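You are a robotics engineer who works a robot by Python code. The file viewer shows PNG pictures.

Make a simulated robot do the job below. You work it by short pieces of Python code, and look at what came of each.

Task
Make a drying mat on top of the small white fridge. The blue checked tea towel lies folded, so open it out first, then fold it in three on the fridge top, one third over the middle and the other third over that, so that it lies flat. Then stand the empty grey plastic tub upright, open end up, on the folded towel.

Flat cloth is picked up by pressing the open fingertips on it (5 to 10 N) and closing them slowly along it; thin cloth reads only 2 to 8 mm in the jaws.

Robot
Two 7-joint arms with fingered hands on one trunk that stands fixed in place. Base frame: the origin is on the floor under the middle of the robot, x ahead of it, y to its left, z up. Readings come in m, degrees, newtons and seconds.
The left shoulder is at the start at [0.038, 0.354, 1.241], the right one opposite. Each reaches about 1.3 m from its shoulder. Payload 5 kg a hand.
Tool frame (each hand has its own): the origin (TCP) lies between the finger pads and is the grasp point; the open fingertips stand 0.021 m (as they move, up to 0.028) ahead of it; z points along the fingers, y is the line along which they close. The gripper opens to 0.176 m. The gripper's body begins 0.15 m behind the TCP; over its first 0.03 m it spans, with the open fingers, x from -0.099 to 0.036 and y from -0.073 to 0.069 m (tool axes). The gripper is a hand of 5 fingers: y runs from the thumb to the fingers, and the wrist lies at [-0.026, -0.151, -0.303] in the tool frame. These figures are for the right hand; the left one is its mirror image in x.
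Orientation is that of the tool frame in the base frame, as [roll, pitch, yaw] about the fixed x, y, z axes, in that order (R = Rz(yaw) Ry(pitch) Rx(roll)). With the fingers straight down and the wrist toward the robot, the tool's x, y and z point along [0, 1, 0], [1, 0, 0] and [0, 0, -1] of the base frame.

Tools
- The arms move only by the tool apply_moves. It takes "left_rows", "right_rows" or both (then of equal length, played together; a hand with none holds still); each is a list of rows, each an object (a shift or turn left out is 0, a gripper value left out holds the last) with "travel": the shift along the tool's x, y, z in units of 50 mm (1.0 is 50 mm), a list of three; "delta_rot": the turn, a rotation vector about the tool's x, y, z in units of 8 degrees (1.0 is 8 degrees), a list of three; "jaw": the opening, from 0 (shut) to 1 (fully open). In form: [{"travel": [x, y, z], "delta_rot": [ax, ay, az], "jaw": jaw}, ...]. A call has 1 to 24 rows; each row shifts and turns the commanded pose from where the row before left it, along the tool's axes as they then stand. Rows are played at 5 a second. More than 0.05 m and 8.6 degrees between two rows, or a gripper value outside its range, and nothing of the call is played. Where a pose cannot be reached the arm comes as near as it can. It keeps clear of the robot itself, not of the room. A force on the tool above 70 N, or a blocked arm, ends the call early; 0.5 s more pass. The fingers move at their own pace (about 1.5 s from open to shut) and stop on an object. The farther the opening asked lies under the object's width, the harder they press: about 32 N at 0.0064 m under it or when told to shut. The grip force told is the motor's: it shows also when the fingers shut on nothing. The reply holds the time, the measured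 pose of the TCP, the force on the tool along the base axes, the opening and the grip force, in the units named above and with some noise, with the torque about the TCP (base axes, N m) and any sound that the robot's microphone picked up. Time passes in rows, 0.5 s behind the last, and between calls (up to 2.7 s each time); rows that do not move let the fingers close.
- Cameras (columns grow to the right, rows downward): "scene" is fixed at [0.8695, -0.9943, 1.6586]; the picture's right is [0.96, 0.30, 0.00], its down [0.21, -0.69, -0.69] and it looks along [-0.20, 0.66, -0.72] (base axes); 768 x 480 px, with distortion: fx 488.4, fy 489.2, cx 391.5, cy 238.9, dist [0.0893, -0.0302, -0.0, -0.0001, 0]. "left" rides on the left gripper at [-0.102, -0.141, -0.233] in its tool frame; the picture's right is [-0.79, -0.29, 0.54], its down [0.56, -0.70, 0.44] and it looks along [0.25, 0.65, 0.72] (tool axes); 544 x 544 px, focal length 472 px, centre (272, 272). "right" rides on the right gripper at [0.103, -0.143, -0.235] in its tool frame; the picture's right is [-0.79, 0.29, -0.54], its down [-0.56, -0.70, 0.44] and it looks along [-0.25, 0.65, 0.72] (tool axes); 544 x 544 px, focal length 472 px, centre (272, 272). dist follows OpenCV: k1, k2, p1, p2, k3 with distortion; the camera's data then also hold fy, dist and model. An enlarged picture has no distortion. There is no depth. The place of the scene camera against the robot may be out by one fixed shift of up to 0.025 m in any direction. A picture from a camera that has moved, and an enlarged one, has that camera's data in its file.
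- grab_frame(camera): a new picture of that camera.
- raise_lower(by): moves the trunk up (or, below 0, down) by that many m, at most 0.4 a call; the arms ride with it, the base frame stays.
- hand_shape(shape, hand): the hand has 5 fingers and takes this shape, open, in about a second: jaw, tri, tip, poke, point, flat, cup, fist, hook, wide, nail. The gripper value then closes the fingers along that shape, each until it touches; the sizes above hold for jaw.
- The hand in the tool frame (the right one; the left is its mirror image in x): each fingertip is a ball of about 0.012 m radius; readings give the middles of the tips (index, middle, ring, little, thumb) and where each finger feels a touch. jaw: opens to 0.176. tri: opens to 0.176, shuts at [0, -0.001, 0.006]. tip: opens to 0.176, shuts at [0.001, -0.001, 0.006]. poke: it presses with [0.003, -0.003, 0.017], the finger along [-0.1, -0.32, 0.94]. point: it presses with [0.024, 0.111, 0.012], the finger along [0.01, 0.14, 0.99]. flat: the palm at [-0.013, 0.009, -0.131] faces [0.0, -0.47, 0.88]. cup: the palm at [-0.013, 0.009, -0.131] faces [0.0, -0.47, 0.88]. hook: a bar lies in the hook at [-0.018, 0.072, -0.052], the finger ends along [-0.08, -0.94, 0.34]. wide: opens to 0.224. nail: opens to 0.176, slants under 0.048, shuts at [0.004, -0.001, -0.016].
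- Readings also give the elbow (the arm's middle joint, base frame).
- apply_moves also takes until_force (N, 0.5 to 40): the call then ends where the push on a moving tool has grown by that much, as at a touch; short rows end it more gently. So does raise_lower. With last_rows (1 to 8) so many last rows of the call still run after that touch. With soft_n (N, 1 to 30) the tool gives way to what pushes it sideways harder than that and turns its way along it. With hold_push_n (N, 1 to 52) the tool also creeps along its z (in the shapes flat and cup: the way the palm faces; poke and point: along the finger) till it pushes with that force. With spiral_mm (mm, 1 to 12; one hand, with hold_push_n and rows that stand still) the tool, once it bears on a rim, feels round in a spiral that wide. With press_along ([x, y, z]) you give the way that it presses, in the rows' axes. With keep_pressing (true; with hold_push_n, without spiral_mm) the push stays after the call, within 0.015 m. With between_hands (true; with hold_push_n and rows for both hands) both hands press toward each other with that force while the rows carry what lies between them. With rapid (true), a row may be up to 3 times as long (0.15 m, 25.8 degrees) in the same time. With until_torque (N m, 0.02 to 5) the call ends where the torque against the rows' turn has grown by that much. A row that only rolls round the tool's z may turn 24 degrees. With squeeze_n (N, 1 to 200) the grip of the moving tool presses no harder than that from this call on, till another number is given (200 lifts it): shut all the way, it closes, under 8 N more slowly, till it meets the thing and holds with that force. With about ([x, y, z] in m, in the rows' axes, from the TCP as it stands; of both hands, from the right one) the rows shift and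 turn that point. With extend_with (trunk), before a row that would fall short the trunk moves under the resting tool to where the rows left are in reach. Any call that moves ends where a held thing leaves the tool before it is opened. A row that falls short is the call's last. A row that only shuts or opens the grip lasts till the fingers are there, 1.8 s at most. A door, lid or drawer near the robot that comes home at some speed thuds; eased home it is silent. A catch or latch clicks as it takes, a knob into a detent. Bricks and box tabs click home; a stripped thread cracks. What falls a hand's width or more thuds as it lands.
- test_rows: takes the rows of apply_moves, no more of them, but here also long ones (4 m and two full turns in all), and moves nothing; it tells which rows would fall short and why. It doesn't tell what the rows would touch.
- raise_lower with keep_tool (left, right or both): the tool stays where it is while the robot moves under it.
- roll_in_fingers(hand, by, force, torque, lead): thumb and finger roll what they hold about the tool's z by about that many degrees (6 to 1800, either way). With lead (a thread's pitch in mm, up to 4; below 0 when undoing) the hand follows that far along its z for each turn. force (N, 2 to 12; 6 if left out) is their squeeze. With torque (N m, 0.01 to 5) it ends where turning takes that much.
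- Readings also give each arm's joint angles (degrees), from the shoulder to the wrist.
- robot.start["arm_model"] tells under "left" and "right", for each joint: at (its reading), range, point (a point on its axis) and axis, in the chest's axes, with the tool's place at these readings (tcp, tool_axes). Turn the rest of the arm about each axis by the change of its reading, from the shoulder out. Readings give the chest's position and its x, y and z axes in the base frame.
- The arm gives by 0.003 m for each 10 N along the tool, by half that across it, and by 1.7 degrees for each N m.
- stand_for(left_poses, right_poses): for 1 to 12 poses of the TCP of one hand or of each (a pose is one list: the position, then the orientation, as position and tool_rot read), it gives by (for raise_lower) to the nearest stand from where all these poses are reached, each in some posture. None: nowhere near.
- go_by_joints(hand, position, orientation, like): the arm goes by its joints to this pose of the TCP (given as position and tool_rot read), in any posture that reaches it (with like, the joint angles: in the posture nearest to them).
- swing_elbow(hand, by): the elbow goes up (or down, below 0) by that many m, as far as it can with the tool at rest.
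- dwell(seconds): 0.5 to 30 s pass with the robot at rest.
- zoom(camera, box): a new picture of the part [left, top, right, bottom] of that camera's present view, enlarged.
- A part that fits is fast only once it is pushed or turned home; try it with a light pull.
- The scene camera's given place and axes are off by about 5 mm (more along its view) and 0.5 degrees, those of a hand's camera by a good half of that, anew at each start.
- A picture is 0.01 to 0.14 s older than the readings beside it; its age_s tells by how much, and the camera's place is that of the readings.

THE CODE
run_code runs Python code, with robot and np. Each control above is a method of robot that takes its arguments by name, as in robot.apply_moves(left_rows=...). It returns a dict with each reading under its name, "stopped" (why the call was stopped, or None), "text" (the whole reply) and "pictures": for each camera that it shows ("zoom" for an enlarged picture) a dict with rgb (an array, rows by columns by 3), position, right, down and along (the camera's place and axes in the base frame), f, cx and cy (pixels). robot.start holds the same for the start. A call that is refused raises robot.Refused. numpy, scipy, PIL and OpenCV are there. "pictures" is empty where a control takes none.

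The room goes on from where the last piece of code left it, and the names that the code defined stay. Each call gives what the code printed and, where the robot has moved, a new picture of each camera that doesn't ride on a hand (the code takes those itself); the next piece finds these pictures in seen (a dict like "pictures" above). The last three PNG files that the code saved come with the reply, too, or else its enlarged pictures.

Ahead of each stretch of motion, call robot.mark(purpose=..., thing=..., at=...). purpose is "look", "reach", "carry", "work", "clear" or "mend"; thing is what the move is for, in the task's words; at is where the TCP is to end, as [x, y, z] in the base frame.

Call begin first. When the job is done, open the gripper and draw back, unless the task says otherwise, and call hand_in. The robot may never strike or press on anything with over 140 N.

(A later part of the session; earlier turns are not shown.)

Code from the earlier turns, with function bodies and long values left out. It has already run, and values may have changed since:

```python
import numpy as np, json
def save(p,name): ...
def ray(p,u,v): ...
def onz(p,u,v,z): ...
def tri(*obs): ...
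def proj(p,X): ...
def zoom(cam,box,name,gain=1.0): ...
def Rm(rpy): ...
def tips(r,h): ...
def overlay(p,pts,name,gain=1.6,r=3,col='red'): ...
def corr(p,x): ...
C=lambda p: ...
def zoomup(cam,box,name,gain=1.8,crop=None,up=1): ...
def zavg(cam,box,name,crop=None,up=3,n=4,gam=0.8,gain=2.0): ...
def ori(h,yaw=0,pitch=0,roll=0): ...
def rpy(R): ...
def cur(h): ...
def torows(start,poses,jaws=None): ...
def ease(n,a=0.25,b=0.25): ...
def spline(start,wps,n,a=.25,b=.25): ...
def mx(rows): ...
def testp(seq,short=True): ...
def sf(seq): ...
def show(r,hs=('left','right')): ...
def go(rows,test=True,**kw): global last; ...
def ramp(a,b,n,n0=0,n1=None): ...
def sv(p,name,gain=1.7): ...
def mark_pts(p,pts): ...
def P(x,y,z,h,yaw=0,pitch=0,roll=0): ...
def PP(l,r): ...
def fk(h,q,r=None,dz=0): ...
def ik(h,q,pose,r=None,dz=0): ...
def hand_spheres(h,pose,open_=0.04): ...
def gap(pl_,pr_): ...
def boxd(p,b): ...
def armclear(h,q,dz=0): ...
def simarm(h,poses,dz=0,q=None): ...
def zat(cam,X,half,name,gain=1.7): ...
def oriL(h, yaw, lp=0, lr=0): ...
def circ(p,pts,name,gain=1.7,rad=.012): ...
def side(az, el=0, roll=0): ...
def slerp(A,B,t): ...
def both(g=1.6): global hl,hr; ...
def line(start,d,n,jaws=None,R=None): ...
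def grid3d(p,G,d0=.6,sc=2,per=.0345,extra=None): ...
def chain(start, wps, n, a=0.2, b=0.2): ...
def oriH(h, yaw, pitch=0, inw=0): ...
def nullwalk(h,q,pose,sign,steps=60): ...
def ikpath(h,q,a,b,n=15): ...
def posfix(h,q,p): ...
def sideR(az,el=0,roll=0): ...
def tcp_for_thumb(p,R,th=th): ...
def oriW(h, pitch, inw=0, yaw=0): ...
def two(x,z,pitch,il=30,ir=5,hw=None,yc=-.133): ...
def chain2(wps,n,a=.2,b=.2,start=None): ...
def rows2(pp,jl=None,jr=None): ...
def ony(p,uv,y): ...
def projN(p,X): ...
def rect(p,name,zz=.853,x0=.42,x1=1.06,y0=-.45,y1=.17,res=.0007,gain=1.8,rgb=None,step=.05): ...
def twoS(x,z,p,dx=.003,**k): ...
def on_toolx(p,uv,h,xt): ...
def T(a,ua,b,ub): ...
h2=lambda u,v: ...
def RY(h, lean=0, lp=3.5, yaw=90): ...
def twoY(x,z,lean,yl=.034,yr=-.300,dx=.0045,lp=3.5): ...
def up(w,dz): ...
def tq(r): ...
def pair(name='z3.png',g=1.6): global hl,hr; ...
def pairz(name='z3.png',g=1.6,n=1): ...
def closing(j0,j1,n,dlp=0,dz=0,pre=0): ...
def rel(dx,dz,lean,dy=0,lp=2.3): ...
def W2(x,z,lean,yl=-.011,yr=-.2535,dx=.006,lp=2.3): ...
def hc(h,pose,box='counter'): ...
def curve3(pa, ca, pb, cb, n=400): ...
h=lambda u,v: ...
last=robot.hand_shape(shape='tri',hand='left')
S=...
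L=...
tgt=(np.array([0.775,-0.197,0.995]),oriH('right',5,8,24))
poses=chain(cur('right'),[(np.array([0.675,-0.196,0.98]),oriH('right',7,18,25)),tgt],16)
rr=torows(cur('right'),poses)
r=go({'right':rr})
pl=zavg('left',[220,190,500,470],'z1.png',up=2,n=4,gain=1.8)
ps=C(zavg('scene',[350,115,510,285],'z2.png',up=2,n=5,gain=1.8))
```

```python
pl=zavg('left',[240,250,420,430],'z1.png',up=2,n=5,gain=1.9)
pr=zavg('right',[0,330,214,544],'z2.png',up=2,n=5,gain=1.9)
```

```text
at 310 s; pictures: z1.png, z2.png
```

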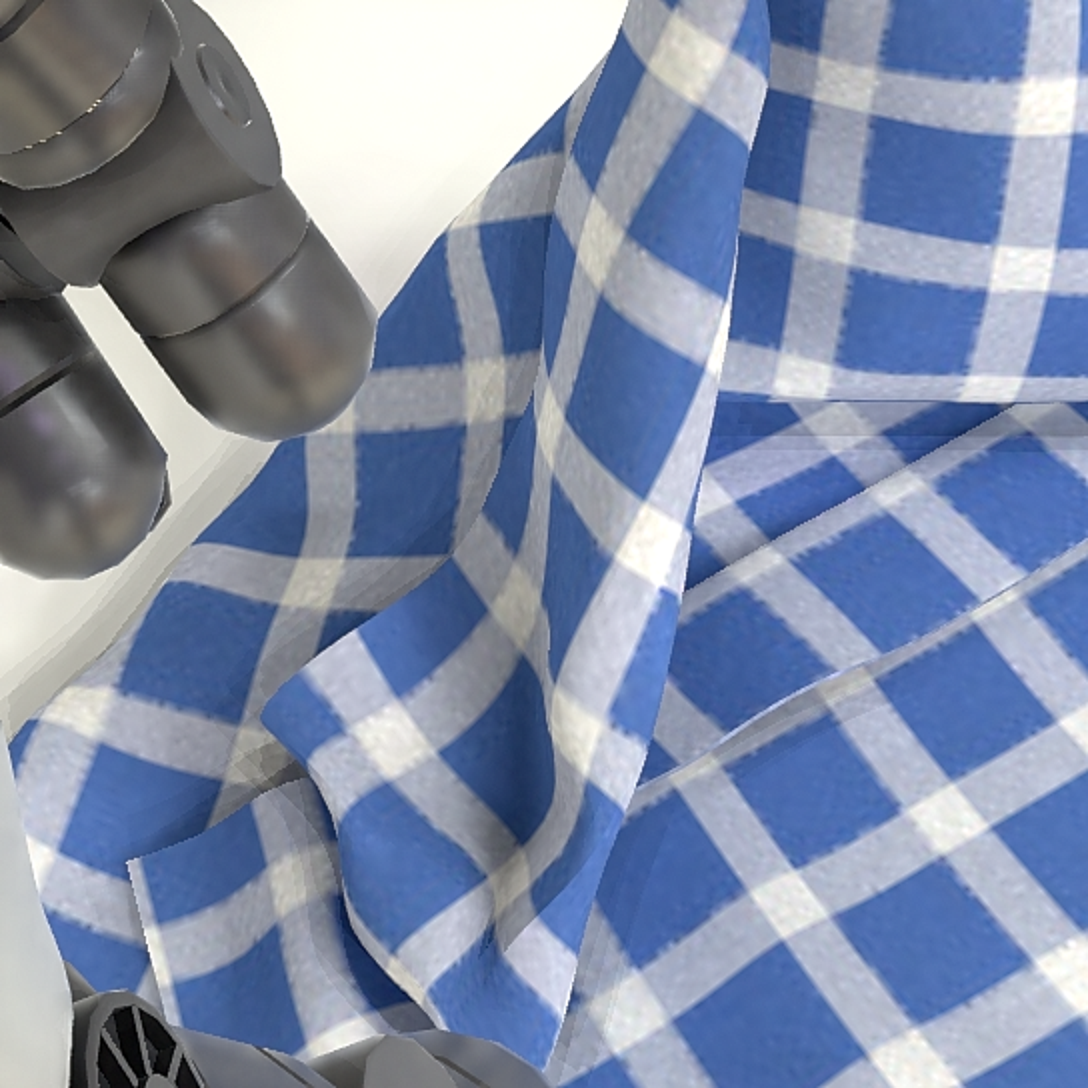

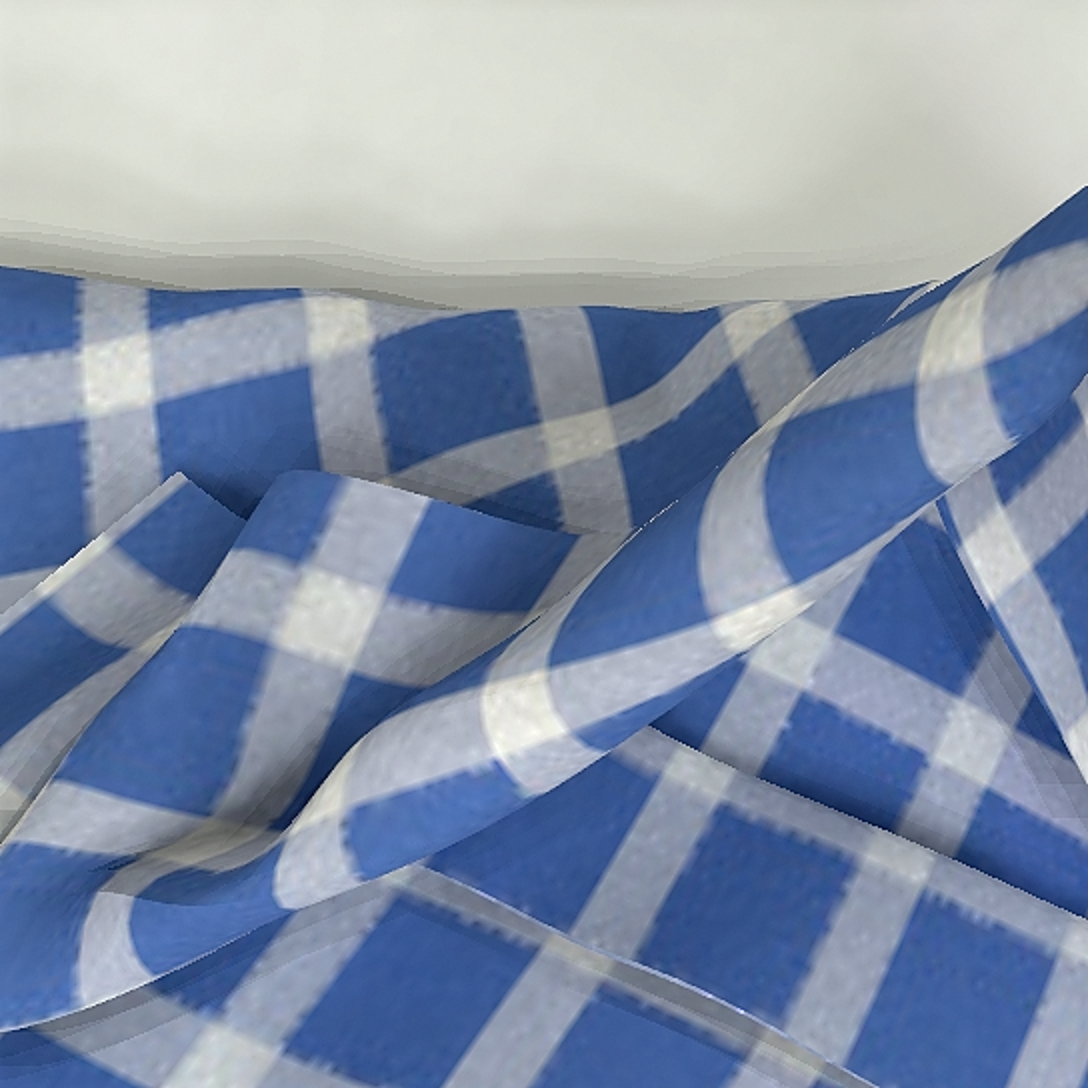

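```python
for nm,a,b in [('corner',(128,860),(180,472)),('ridge end',(262,712),(290,472)),('c3 edge a',(300,672),(343,477)),('c3 edge b',(358,628),(432,498)),('c4 edge a',(452,555),(578,535)),
 ('c3r1',(390,742),(330,622)),('c3r2',(510,880),(225,840)),('c5r2',(585,735),(520,710)),('c6r2',(652,548),(755,620)),('c7r1',(595,240),(955,330)),('c6r1',(545,415),(775,425)),
 ('body1',(320,585),(577,443)),('body2',(485,390),(755,330)),('body3',(85,712),(338,325)),('body4',(250,755),(395,480))]:
    print(nm,T(pl,h(*a),pr,h(*b)))
print('edge on left rays at several heights')
for uv in [(484,510),(510,440),(535,385),(548,270),(575,150)]:
    print(uv,[list(map(float,onz(pl,*h(*uv),z))) for z in (.87,.89,.91,.93)])
```

```text
corner (array([ 0.7446, -0.0411,  0.8571]), np.float64(0.0001))
ridge end (array([ 0.7396, -0.0683,  0.8873]), np.float64(0.0002))
c3 edge a (array([ 0.7409, -0.0766,  0.8907]), np.float64(0.0001))
c3 edge b (array([ 0.7441, -0.0891,  0.89  ]), np.float64(0.0001))
c4 edge a (array([ 0.749 , -0.1101,  0.8894]), np.float64(0.0003))
c3r1 (array([ 0.7264, -0.0851,  0.8818]), np.float64(0.001))
c3r2 (array([ 0.6977, -0.0904,  0.8761]), np.float64(0.0006))
c5r2 (array([ 0.7245, -0.1152,  0.8709]), np.float64(0.0121))
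c6r2 (array([ 0.7441, -0.1407,  0.884 ]), np.float64(0.0139))
c7r1 (array([ 0.776 , -0.1519,  0.9258]), np.float64(0.012))
c6r1 (array([ 0.762 , -0.1323,  0.906 ]), np.float64(0.0119))
body1 (array([ 0.7721, -0.0939,  0.8659]), np.float64(0.0003))
body2 (array([ 0.7687, -0.1242,  0.9129]), np.float64(0.0145))
body3 (array([ 0.7747, -0.0466,  0.8598]), np.float64(0.0016))
body4 (array([ 0.7581, -0.0691,  0.8521]), np.float64(0.0044))
edge on left rays at several heights
(484, 510) [[0.7680278194359165, -0.12594439291746468, 0.87], [0.7541422938998894, -0.11926911339638568, 0.89], [0.7402567683638626, -0.1125938338753067, 0.91], [0.7263712428278355, -0.10591855435422773, 0.93]]
(510, 440) [[0.7793885141618325, -0.13809160445974067, 0.87], [0.7649524339989136, -0.13082765464342175, 0.89], [0.7505163538359946, -0.12356370482710283, 0.9100000000000001], [0.7360802736730756, -0.11629975501078393, 0.93]]
(535, 385) [[0.7881891529786034, -0.14870642352471483, 0.8700000000000001], [0.7733265819595287, -0.14092806522451057, 0.89], [0.7584640109404542, -0.1331497069243063, 0.91], [0.7436014399213796, -0.12537134862410204, 0.9300000000000002]]
(548, 270) [[0.8116549741824572, -0.16571792240328656, 0.8700000000000001], [0.7956552177403706, -0.1571151638666601, 0.8900000000000001], [0.779655461298284, -0.14851240533003365, 0.9099999999999999], [0.7636557048561974, -0.13990964679340723, 0.93]]
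(575, 150) [[0.8365903122784439, -0.18711350973510527, 0.87], [0.8193821556378603, -0.1774738921080103, 0.89], [0.8021739989972766, -0.16783427448091526, 0.91], [0.784965842356693, -0.15819465685382025, 0.93]]
at 310 s; pictures: none, as the robot has not moved
```

```python
print('body',T(pl,h(328,418),pr,h(755,330)),T(pl,h(465,545),pr,h(598,530)),T(pl,h(215,565),pr,h(552,310)))
for nm,a,b in [('c5r2',(585,735),(315,800)),('c6r2',(652,548),(520,710)),('c7r2',(720,335),(755,620)),('c7r1',(595,240),(775,425)),('c8r1',(685,55),(955,330))]:
    print(nm,T(pl,h(*a),pr,h(*b)))
for z in (.87,.88,.89,.90): print(z,onz(pl,*h(485,390),z),onz(pl,*h(470,215),z))
print(last['left_fingertips'])
pR=cur('right')
for yaw,pit,inw in [(0,-15,15),(10,-15,15),(10,-15,20),(0,-15,25),(10,-5,20),(20,-15,15),(10,-25,20)]:
    po=(np.array([0.715,-0.095,0.885]),oriH('left',yaw,pit,inw))
    print((yaw,pit,inw),round(gap(po,pR),3),end=' ');testp([{'left':po}])
```

```text
body (array([ 0.7975, -0.1103,  0.8759]), np.float64(0.0001)) (array([ 0.7499, -0.1127,  0.8902]), np.float64(0.001)) (array([ 0.7867, -0.0787,  0.8688]), np.float64(0.0048))
c5r2 (array([ 0.6988, -0.1063,  0.9033]), np.float64(0.0009))
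c6r2 (array([ 0.7123, -0.1271,  0.9213]), np.float64(0.0002))
c7r2 (array([ 0.7273, -0.1504,  0.9412]), np.float64(0.0022))
c7r1 (array([ 0.7472, -0.1409,  0.9499]), np.float64(0.0033))
c8r1 (array([ 0.7528, -0.1605,  0.9763]), np.float64(0.0008))
0.87 [ 0.7922 -0.1402  0.87  ] [ 0.8326 -0.1604  0.87  ]
0.88 [ 0.7846 -0.1366  0.88  ] [ 0.8241 -0.1563  0.88  ]
0.89 [ 0.7771 -0.1329  0.89  ] [ 0.8156 -0.1521  0.89  ]
0.9 [ 0.7696 -0.1292  0.9   ] [ 0.8071 -0.1479  0.9   ]
[[-0.0151, 0.0467, 0.0073], [0.0154, 0.0468, 0.0073], [0.0431, -0.0124, -0.0965], [0.0635, -0.0136, -0.1079], [0.0005, -0.0496, 0.0047]]
(0, -15, 15) 0.041 every row is in reach
(10, -15, 15) 0.05 every row is in reach
(10, -15, 20) 0.07 every row is in reach
(0, -15, 25) 0.078 every row is in reach
(10, -5, 20) 0.077 every row is in reach
(20, -15, 15) 0.061 every row is in reach
(10, -25, 20) 0.074 every row is in reach
at 310 s; pictures: scene
```

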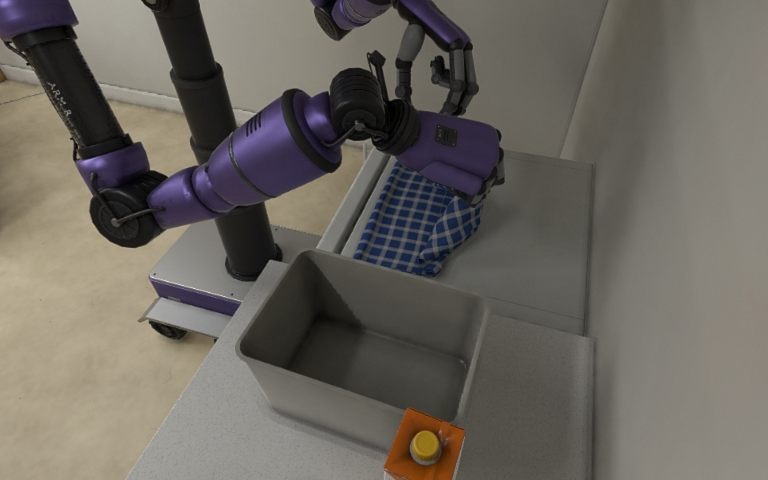

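```python
RLa=oriH('left',0,-20,22)
tl=(np.array([0.738,-0.07,0.955]),RLa)
tr=(cur('right')[0]+np.array([0.005,-0.004,0.02]),cur('right')[1])
pp=chain2([{'left':(np.array([0.70,-0.05,1.015]),slerp(cur('left')[1],RLa,.6)),'right':((cur('right')[0]+tr[0])/2,tr[1])},{'left':tl,'right':tr}],13)
rows=rows2(pp)
print(mx(rows['left']),min(gap(a,b) for a,b in zip(pp['left'],pp['right'])))
t=robot.test_rows(left_rows=rows['left'],right_rows=rows['right'])['text'];print(t[:700])
if t.startswith('every row'):
    robot.mark(purpose='mend',thing='blue checked tea towel',at=[0.738,-0.07,0.955])
    r=go(rows,test=False);show(r);print(tips(r,'left'))
    pair()
    pl=zavg('left',[220,230,460,470],'z1.png',up=2,n=4,gain=1.9)
    pr=zavg('right',[0,290,254,544],'z2.png',up=2,n=4,gain=1.9)
```

```text
(np.float64(0.32), np.float64(0.36)) 0.10128195353707392
every row is in reach
left fingertips at the last pose, as now bent (base frame): [[0.781, -0.087, 0.94], [0.778, -0.06, 0.929], [0.751, 0.006, 1.03], [0.75, 0.029, 1.033], [0.69, -0.073, 0.969]]
right fingertips at the last pose, as now bent (base frame): [[0.785, -0.183, 1.016], [0.787, -0.212, 1.004], [0.767, -0.29, 1.1], [0.768, -0.313, 1.099], [0.766, -0.198, 1.009]]
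t 313.1 stopped None
left [0.7373, -0.0705, 0.956] [-158.5, 20.8, 97.5] F [0.0, 0.2, -0.7] w 0.0704 gf 0.1 elb [0.3749, 0.3972, 1.128]
right [0.7805, -0.2021, 1.0146] [171.2, -23.9, 98.6] F [0.5, -0.4, 0.0] w 0.0 gf 14.8 elb [0.2098, -0.4947, 1.0333]
[[ 0.7807 -0.0876  0.939 ]
 [ 0.777  -0.0593  0.9281]
 [ 0.7513  0.0058  1.0289]
 [ 0.7513  0.029   1.032 ]
 [ 0.6891 -0.0714  0.9687]]
at 313 s; pictures: scene, z3.png, z1.png, z2.png
```

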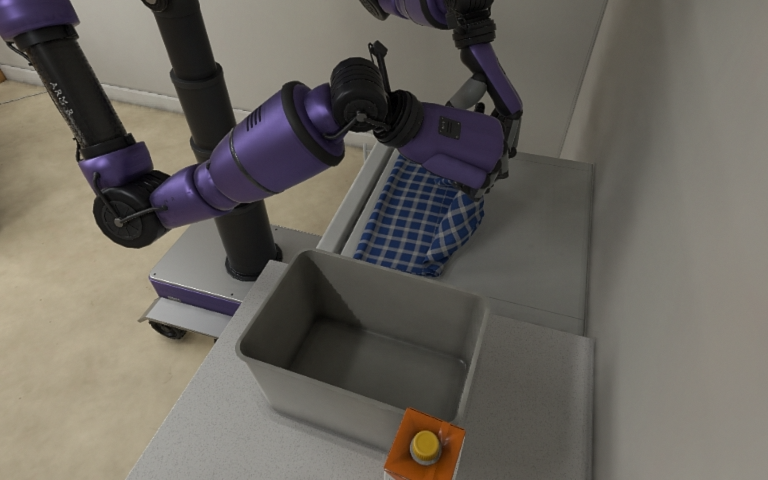

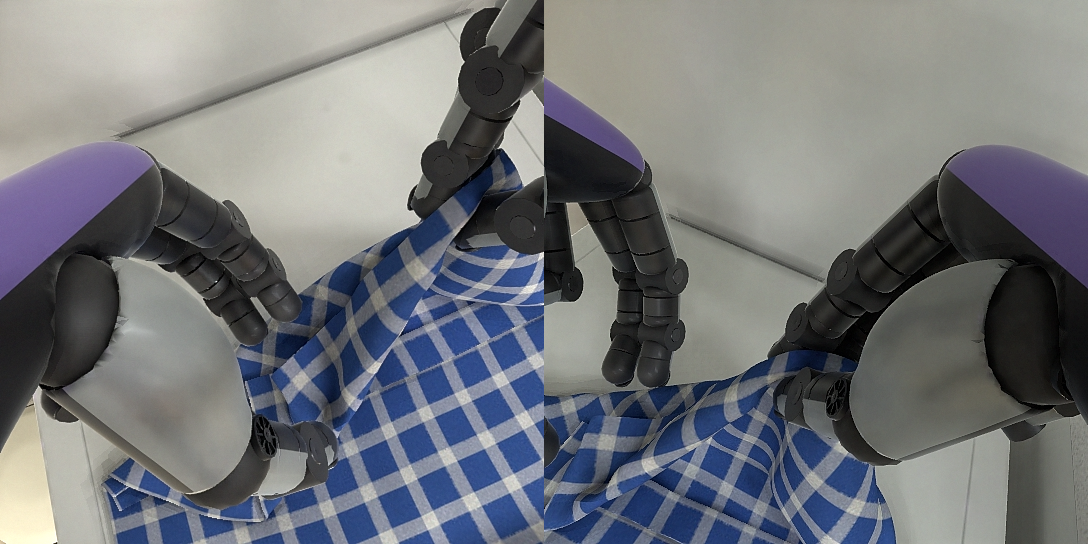

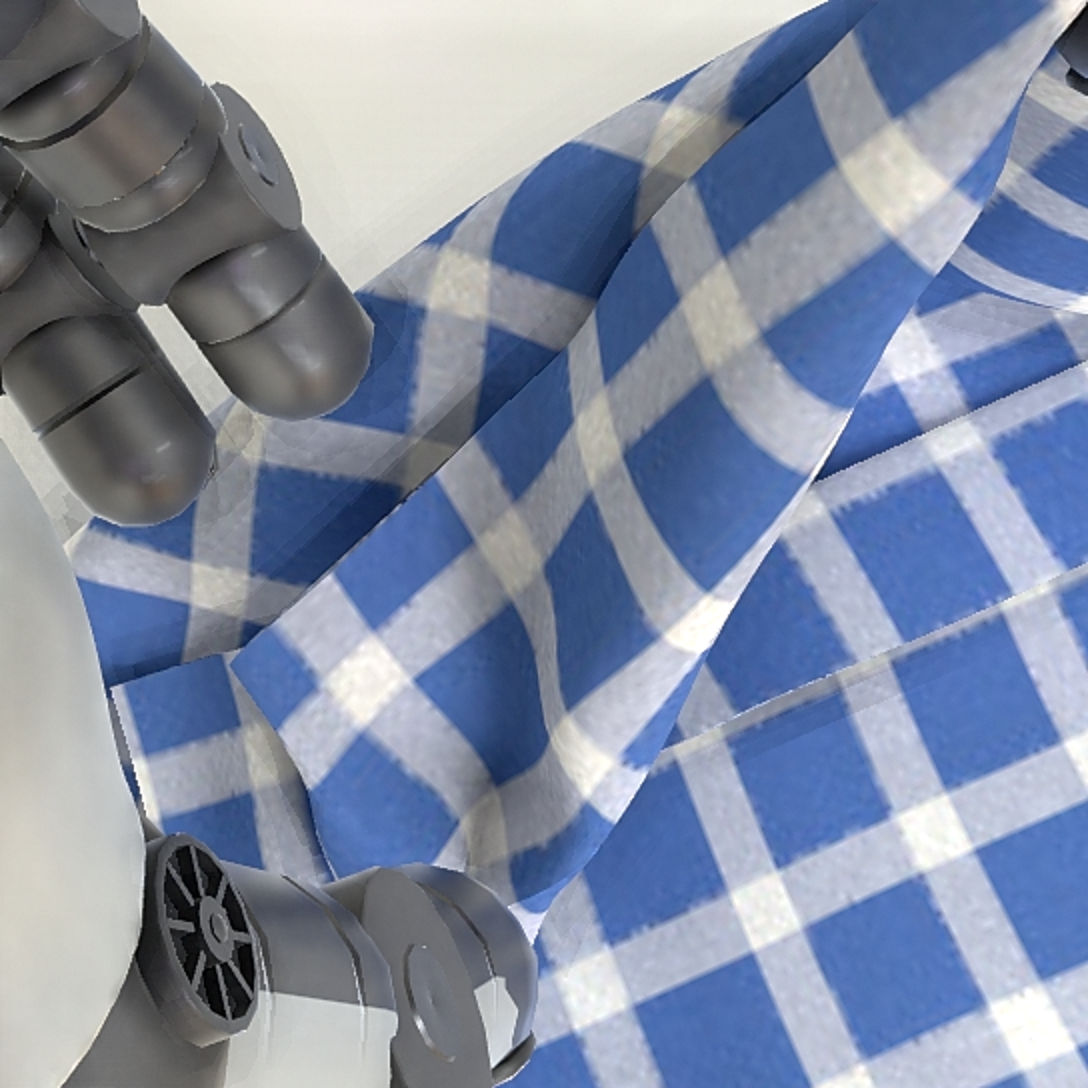

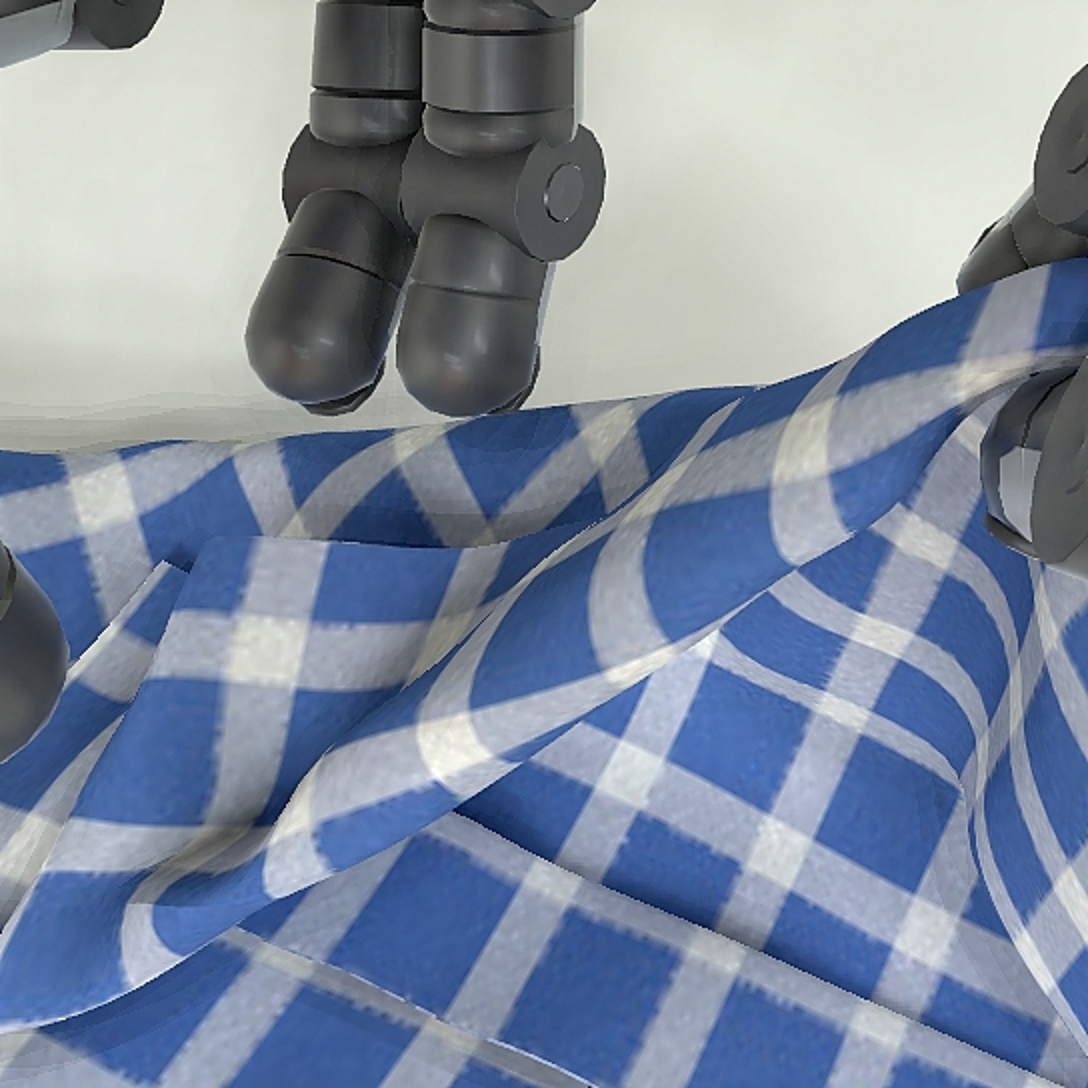

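```python
for nm,a,b in [('index ball',(292,340),(466,345)),('middle ball',(132,445),(317,335)),('corner',(110,688),(165,560)),('ridge end',(230,655),(215,537)),('s3a',(268,625),(250,536)),('s3b',(328,573),(330,541)),('s4a',(437,472),(465,548)),('s4b',(470,437),(508,543)),
 ('s3r1',(365,680),(265,650)),('s4r1',(512,550),(440,640)),('s4r2',(585,765),(300,800)),('s5r2',(700,620),(452,735)),('s3r2',(480,830),(225,845)),('s6r1',(720,318),(640,520)),('s7r1',(895,178),(812,430)),
 ('bodyA',(220,585),(305,530)),('bodyB',(440,455),(490,530)),('bodyC',(238,435),(418,442)),('bodyD',(455,280),(605,435))]:
    print(nm,T(pl,h(*a),pr,h(*b)))
curve3(pl,[h(*p) for p in [(520,392),(565,350)]],pr,[h(*p) for p in [(508,543),(560,530),(600,520)]])
```

```text
index ball (array([ 0.7833, -0.0902,  0.9339]), np.float64(0.0014))
middle ball (array([ 0.78  , -0.0615,  0.9215]), np.float64(0.0022))
corner (array([ 0.7567, -0.0405,  0.8618]), np.float64(0.0022))
ridge end (array([ 0.7477, -0.064 ,  0.9028]), np.float64(0.0022))
s3a (array([ 0.7488, -0.0711,  0.9075]), np.float64(0.0029))
s3b (array([ 0.7535, -0.083 ,  0.9076]), np.float64(0.0017))
s4a (array([ 0.7616, -0.1046,  0.9102]), np.float64(0.0017))
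s4b (array([ 0.7644, -0.1113,  0.9129]), np.float64(0.0015))
s3r1 (array([ 0.7371, -0.0823,  0.8968]), np.float64(0.0028))
s4r1 (array([ 0.7461, -0.1107,  0.9095]), np.float64(0.0021))
s4r2 (array([ 0.7128, -0.1084,  0.9125]), np.float64(0.001))
s5r2 (array([ 0.7237, -0.1291,  0.9338]), np.float64(0.0016))
s3r2 (array([ 0.7115, -0.0917,  0.8809]), np.float64(0.0005))
s6r1 (array([ 0.7552, -0.1428,  0.9613]), np.float64(0.0048))
s7r1 (array([ 0.7592, -0.1639,  0.9928]), np.float64(0.0017))
bodyA (array([ 0.7642, -0.0662,  0.8806]), np.float64(0.0006))
bodyB (array([ 0.7646, -0.1065,  0.9121]), np.float64(0.0005))
bodyC (array([ 0.7839, -0.0778,  0.8924]), np.float64(0.0004))
bodyD (array([ 0.7858, -0.1174,  0.9227]), np.float64(0.0024))
(260.0, 196.0) [ 0.7672 -0.1207  0.9205] 0.0 [284. 264.]
(282.5, 175.0) [ 0.7676 -0.1276  0.9293] 0.0024 [300. 260.]
at 313 s; pictures: none, as the robot has not moved
```

```python
print('DIP cap',T(pl,h(255,145),pr,h(562,192)))
for b in tips(last,'left')[:2]: print(np.round(np.array(proj(pl,b))*2),np.round(np.array(proj(pr,b))*2))
ft=np.array(last['left_fingertips'])
RLb=oriH('left',0,-22,16)
def bymid(p,R): return (np.array(p)-R@ft[1],R)
wps=[bymid([0.777,-0.075,0.912],slerp(RLa,RLb,.6)),bymid([0.764,-0.080,0.891],RLb),bymid([0.746,-0.080,0.883],RLb),bymid([0.732,-0.080,0.887],RLb)]
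poses=chain(cur('left'),wps,12)
for p in poses[::2]+[poses[-1]]:
    tt=p[0]+ft@p[1].T;print(np.round(tt[0],3),np.round(tt[1],3),np.round(tt[4],3),round(gap(p,cur('right')),3))
rl=torows(cur('left'),poses);print(mx(rl));print(robot.test_rows(left_rows=rl)['text'][:200])
```

```text
DIP cap (array([ 0.8062, -0.0946,  0.9552]), np.float64(0.0017))
[279. 357.] [447. 330.]
[117. 465.] [299. 317.]
[ 0.781 -0.089  0.938] [ 0.777 -0.061  0.927] [ 0.689 -0.073  0.968] 0.1
[ 0.781 -0.1    0.927] [ 0.777 -0.072  0.918] [ 0.69  -0.085  0.959] 0.084
[ 0.778 -0.107  0.912] [ 0.774 -0.078  0.904] [ 0.687 -0.091  0.945] 0.074
[ 0.766 -0.109  0.898] [ 0.763 -0.08   0.89 ] [ 0.676 -0.094  0.932] 0.064
[ 0.75  -0.109  0.891] [ 0.747 -0.08   0.883] [ 0.66  -0.094  0.925] 0.056
[ 0.737 -0.109  0.894] [ 0.734 -0.08   0.886] [ 0.647 -0.094  0.928] 0.047
[ 0.735 -0.109  0.895] [ 0.732 -0.08   0.887] [ 0.645 -0.094  0.929] 0.046
(np.float64(0.19), np.float64(0.18))
every row is in reach
left fingertips at the last pose, as now bent (base frame): [[0.736, -0.109, 0.895], [0.733, -0.081, 0.888], [0.712, -0.024, 0.995], [0.712, -0.002, 1.001], [0.646, -0.095, 0.929
at 313 s; pictures: scene
```

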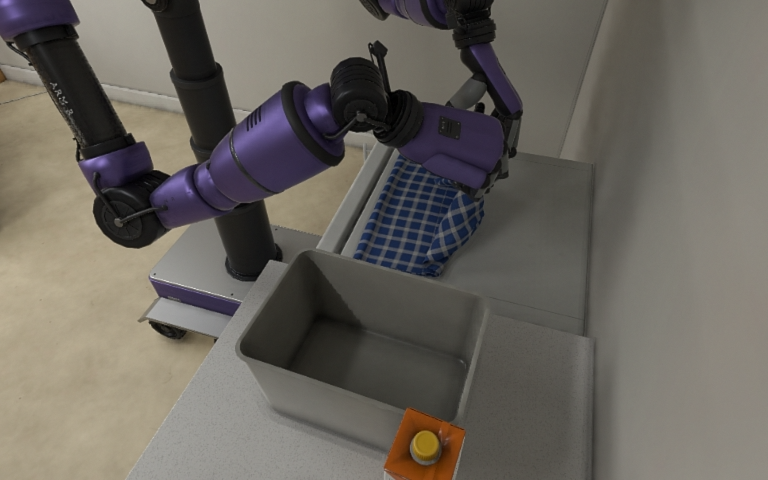

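```python
wps=[bymid([0.779,-0.074,0.914],slerp(RLa,RLb,.6)),bymid([0.766,-0.079,0.894],RLb),bymid([0.748,-0.079,0.886],RLb),bymid([0.734,-0.079,0.889],RLb)]
poses=chain(cur('left'),wps,13)
rl=torows(cur('left'),poses)
robot.mark(purpose='mend',thing='blue checked tea towel',at=[float(v) for v in wps[-1][0]])
r=go({'left':rl});show(r);print(tips(r,'left'))
pair()
pl=zavg('left',[200,220,440,460],'z1.png',up=2,n=4,gain=1.9)
pr=zavg('right',[0,290,254,544],'z2.png',up=2,n=4,gain=1.9)
```

```text
t 316.4 stopped None
left [0.6943, -0.091, 0.9167] [-157.3, 14.6, 96.7] F [-0.4, -0.1, 0.0] w 0.0704 gf 0.0 elb [0.3718, 0.3708, 1.1244]
right [0.7804, -0.2019, 1.0146] [171.2, -23.9, 98.6] F [0.3, -0.1, 0.8] w 0.0 gf 14.8 elb [0.2037, -0.4966, 1.0358]
[[ 0.7367 -0.107   0.8965]
 [ 0.7334 -0.0777  0.8888]
 [ 0.7123 -0.0231  0.9966]
 [ 0.7129 -0.0003  1.0021]
 [ 0.6466 -0.0924  0.9309]]
at 317 s; pictures: scene, z3.png, z1.png, z2.png
```

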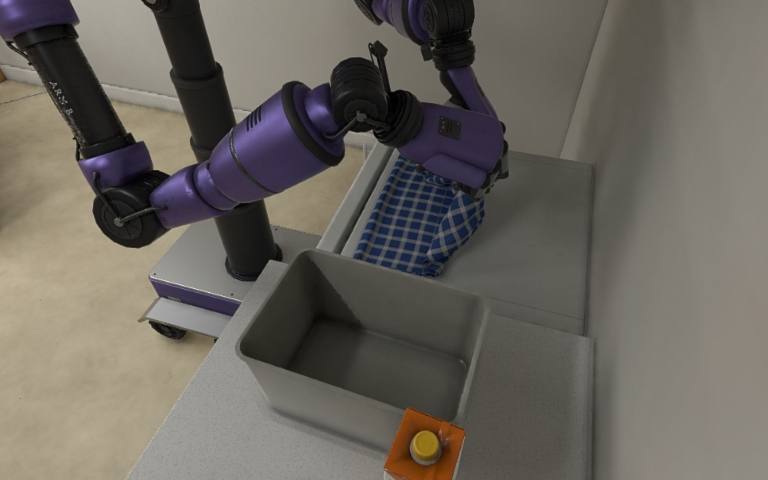

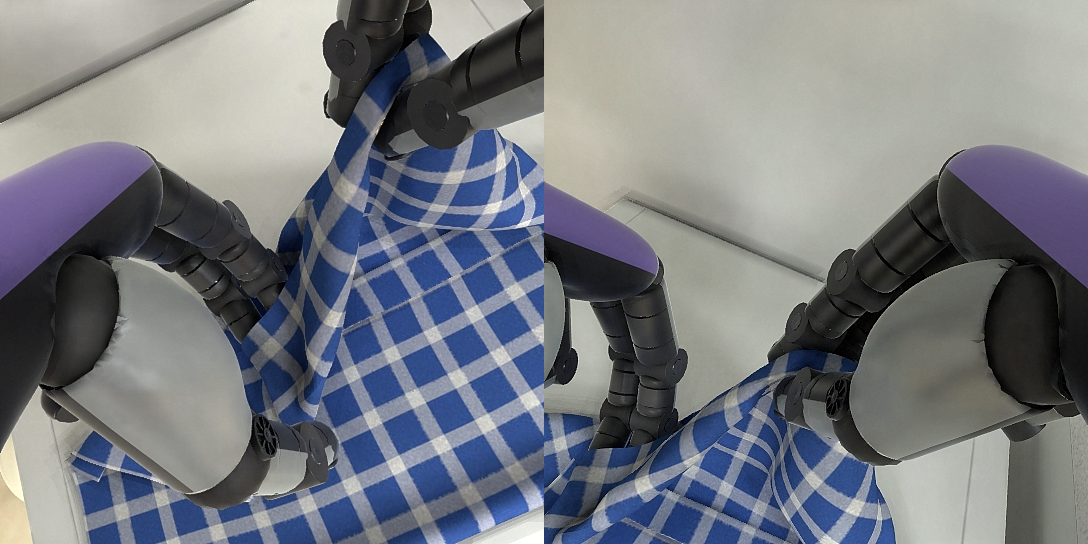

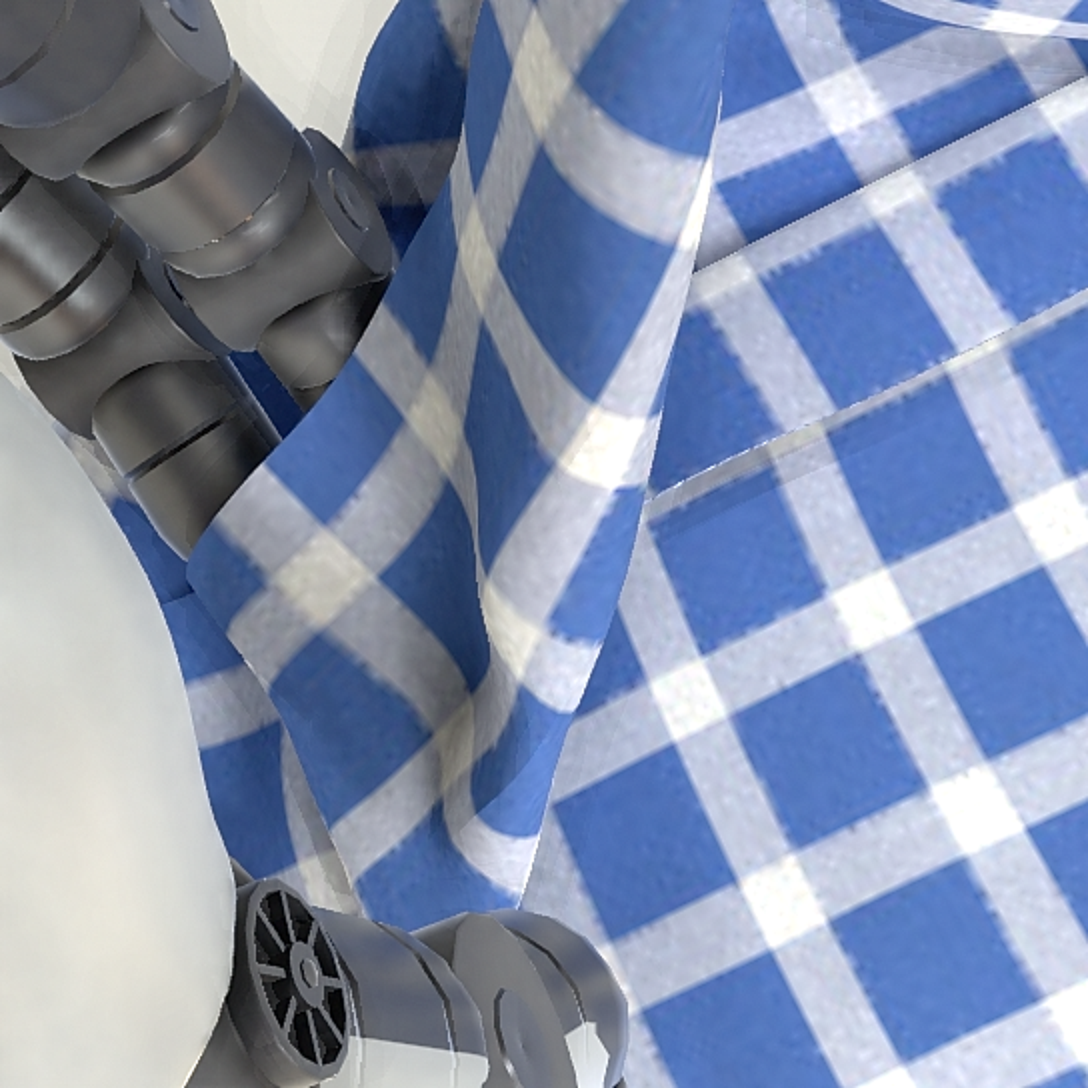

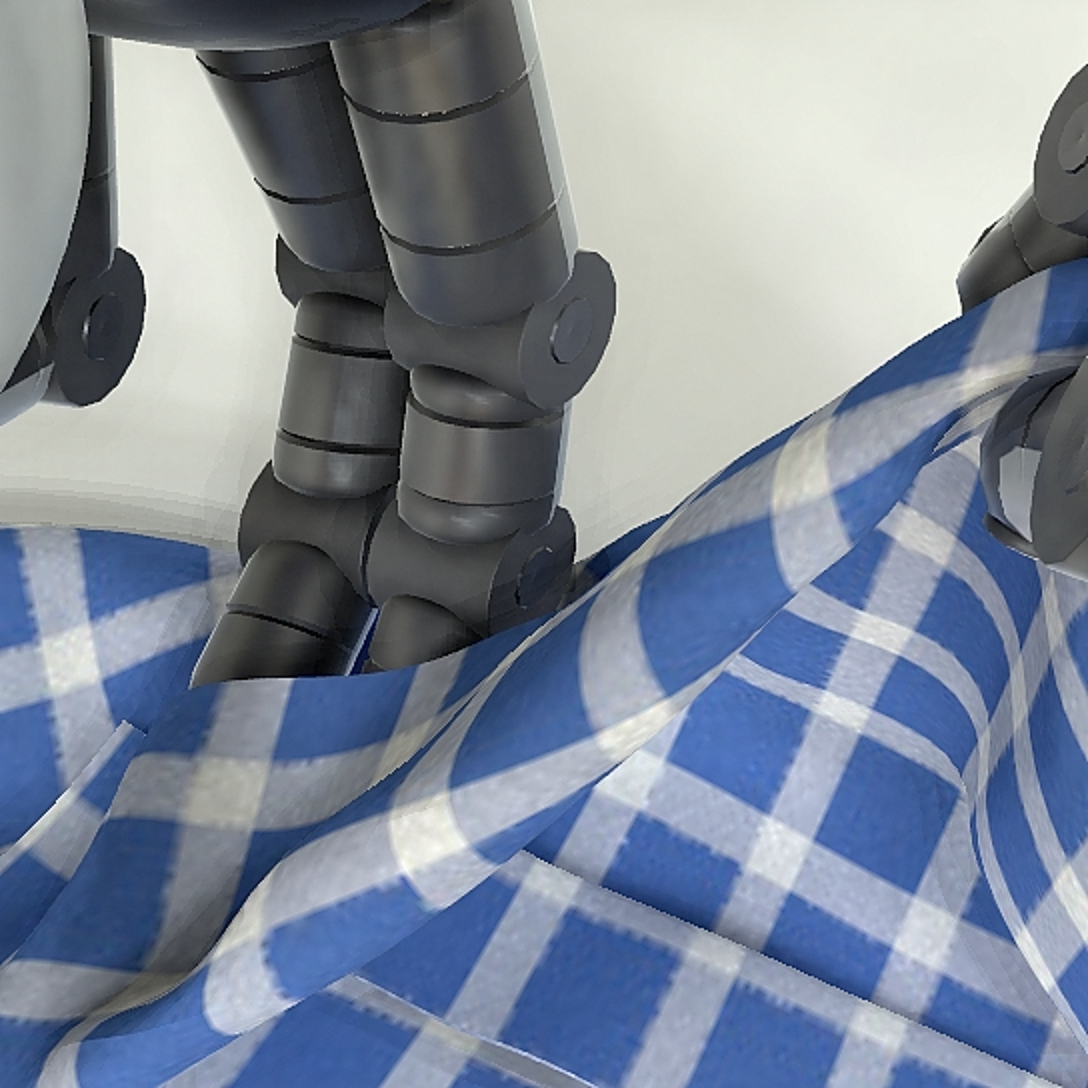

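```python
for nm,a,b in [('ridge end',(188,570),(190,688)),('s3a',(212,520),(218,682)),('s3b',(265,463),(290,680)),('s4a',(353,355),(422,666)),('s4b',(378,305),(466,650)),
 ('s3r1',(320,580),(225,792)),('s4r1',(437,420),(395,755)),('s4r2',(512,640),(250,900)),('s5r2',(607,448),(428,840)),('s3r2',(460,745),(140,985)),('DIP',(350,198),(537,575))]:
    print(nm,T(pl,h(*a),pr,h(*b)))
print(tips(last,'left'));print(last['text'].count('touch'),[l for l in last['text'].split('\n') if 'touch' in l])
```

```text
ridge end (array([ 0.7263, -0.0724,  0.8907]), np.float64(0.0017))
s3a (array([ 0.7291, -0.0784,  0.8957]), np.float64(0.0019))
s3b (array([ 0.7333, -0.0893,  0.8982]), np.float64(0.0013))
s4a (array([ 0.7424, -0.108 ,  0.9027]), np.float64(0.0004))
s4b (array([ 0.7462, -0.1143,  0.9077]), np.float64(0.0))
s3r1 (array([ 0.7159, -0.0894,  0.8903]), np.float64(0.0011))
s4r1 (array([ 0.7265, -0.1153,  0.9082]), np.float64(0.0013))
s4r2 (array([ 0.6938, -0.114 ,  0.9221]), np.float64(0.0009))
s5r2 (array([ 0.7089, -0.1347,  0.9332]), np.float64(0.0008))
s3r2 (array([ 0.6856, -0.0995,  0.895 ]), np.float64(0.0016))
DIP (array([ 0.763 , -0.1168,  0.9076]), np.float64(0.0005))
[[ 0.7367 -0.107   0.8965]
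 [ 0.7334 -0.0777  0.8888]
 [ 0.7123 -0.0231  0.9966]
 [ 0.7129 -0.0003  1.0021]
 [ 0.6466 -0.0924  0.9309]]
0 []
at 317 s; pictures: none, as the robot has not moved
```

```python
p0,R0=cur('left');R0=RLb
jw=[0.4,0.39,0.37]+ramp(0.37,0.04,10)
dz=[-.004,-.009,-.012]+[-.012]*10
poses=[(p0+R0[:,1]*0.088*(0.4-j)+np.array([0,0,d]),R0) for j,d in zip(jw,dz)]
rl=torows(cur('left'),poses,jw)
robot.mark(purpose='mend',thing='blue checked tea towel',at=[float(v) for v in poses[-1][0]])
r=go({'left':rl},squeeze_n=3);show(r);print(tips(r,'left'))
pair()
pl=zavg('left',[200,220,440,460],'z1.png',up=2,n=4,gain=1.9)
pr=zavg('right',[0,290,254,544],'z2.png',up=2,n=4,gain=1.9)
```

```text
t 319.6 stopped None
left [0.7244, -0.0928, 0.8923] [-157.0, 15.0, 96.0] F [0.0, 0.0, 0.6] w 0.0087 gf 2.5 elb [0.3814, 0.3609, 1.1286]
right [0.7804, -0.2017, 1.0146] [171.2, -23.9, 98.6] F [-0.2, -0.8, 0.0] w 0.0 gf 14.7 elb [0.2037, -0.4966, 1.0358]
[[ 0.7373 -0.1096  0.8846]
 [ 0.7342 -0.0801  0.8757]
 [ 0.7437 -0.0245  0.9716]
 [ 0.7446 -0.0018  0.9769]
 [ 0.7042 -0.095   0.8946]]
at 320 s; pictures: scene, z3.png, z1.png, z2.png
```

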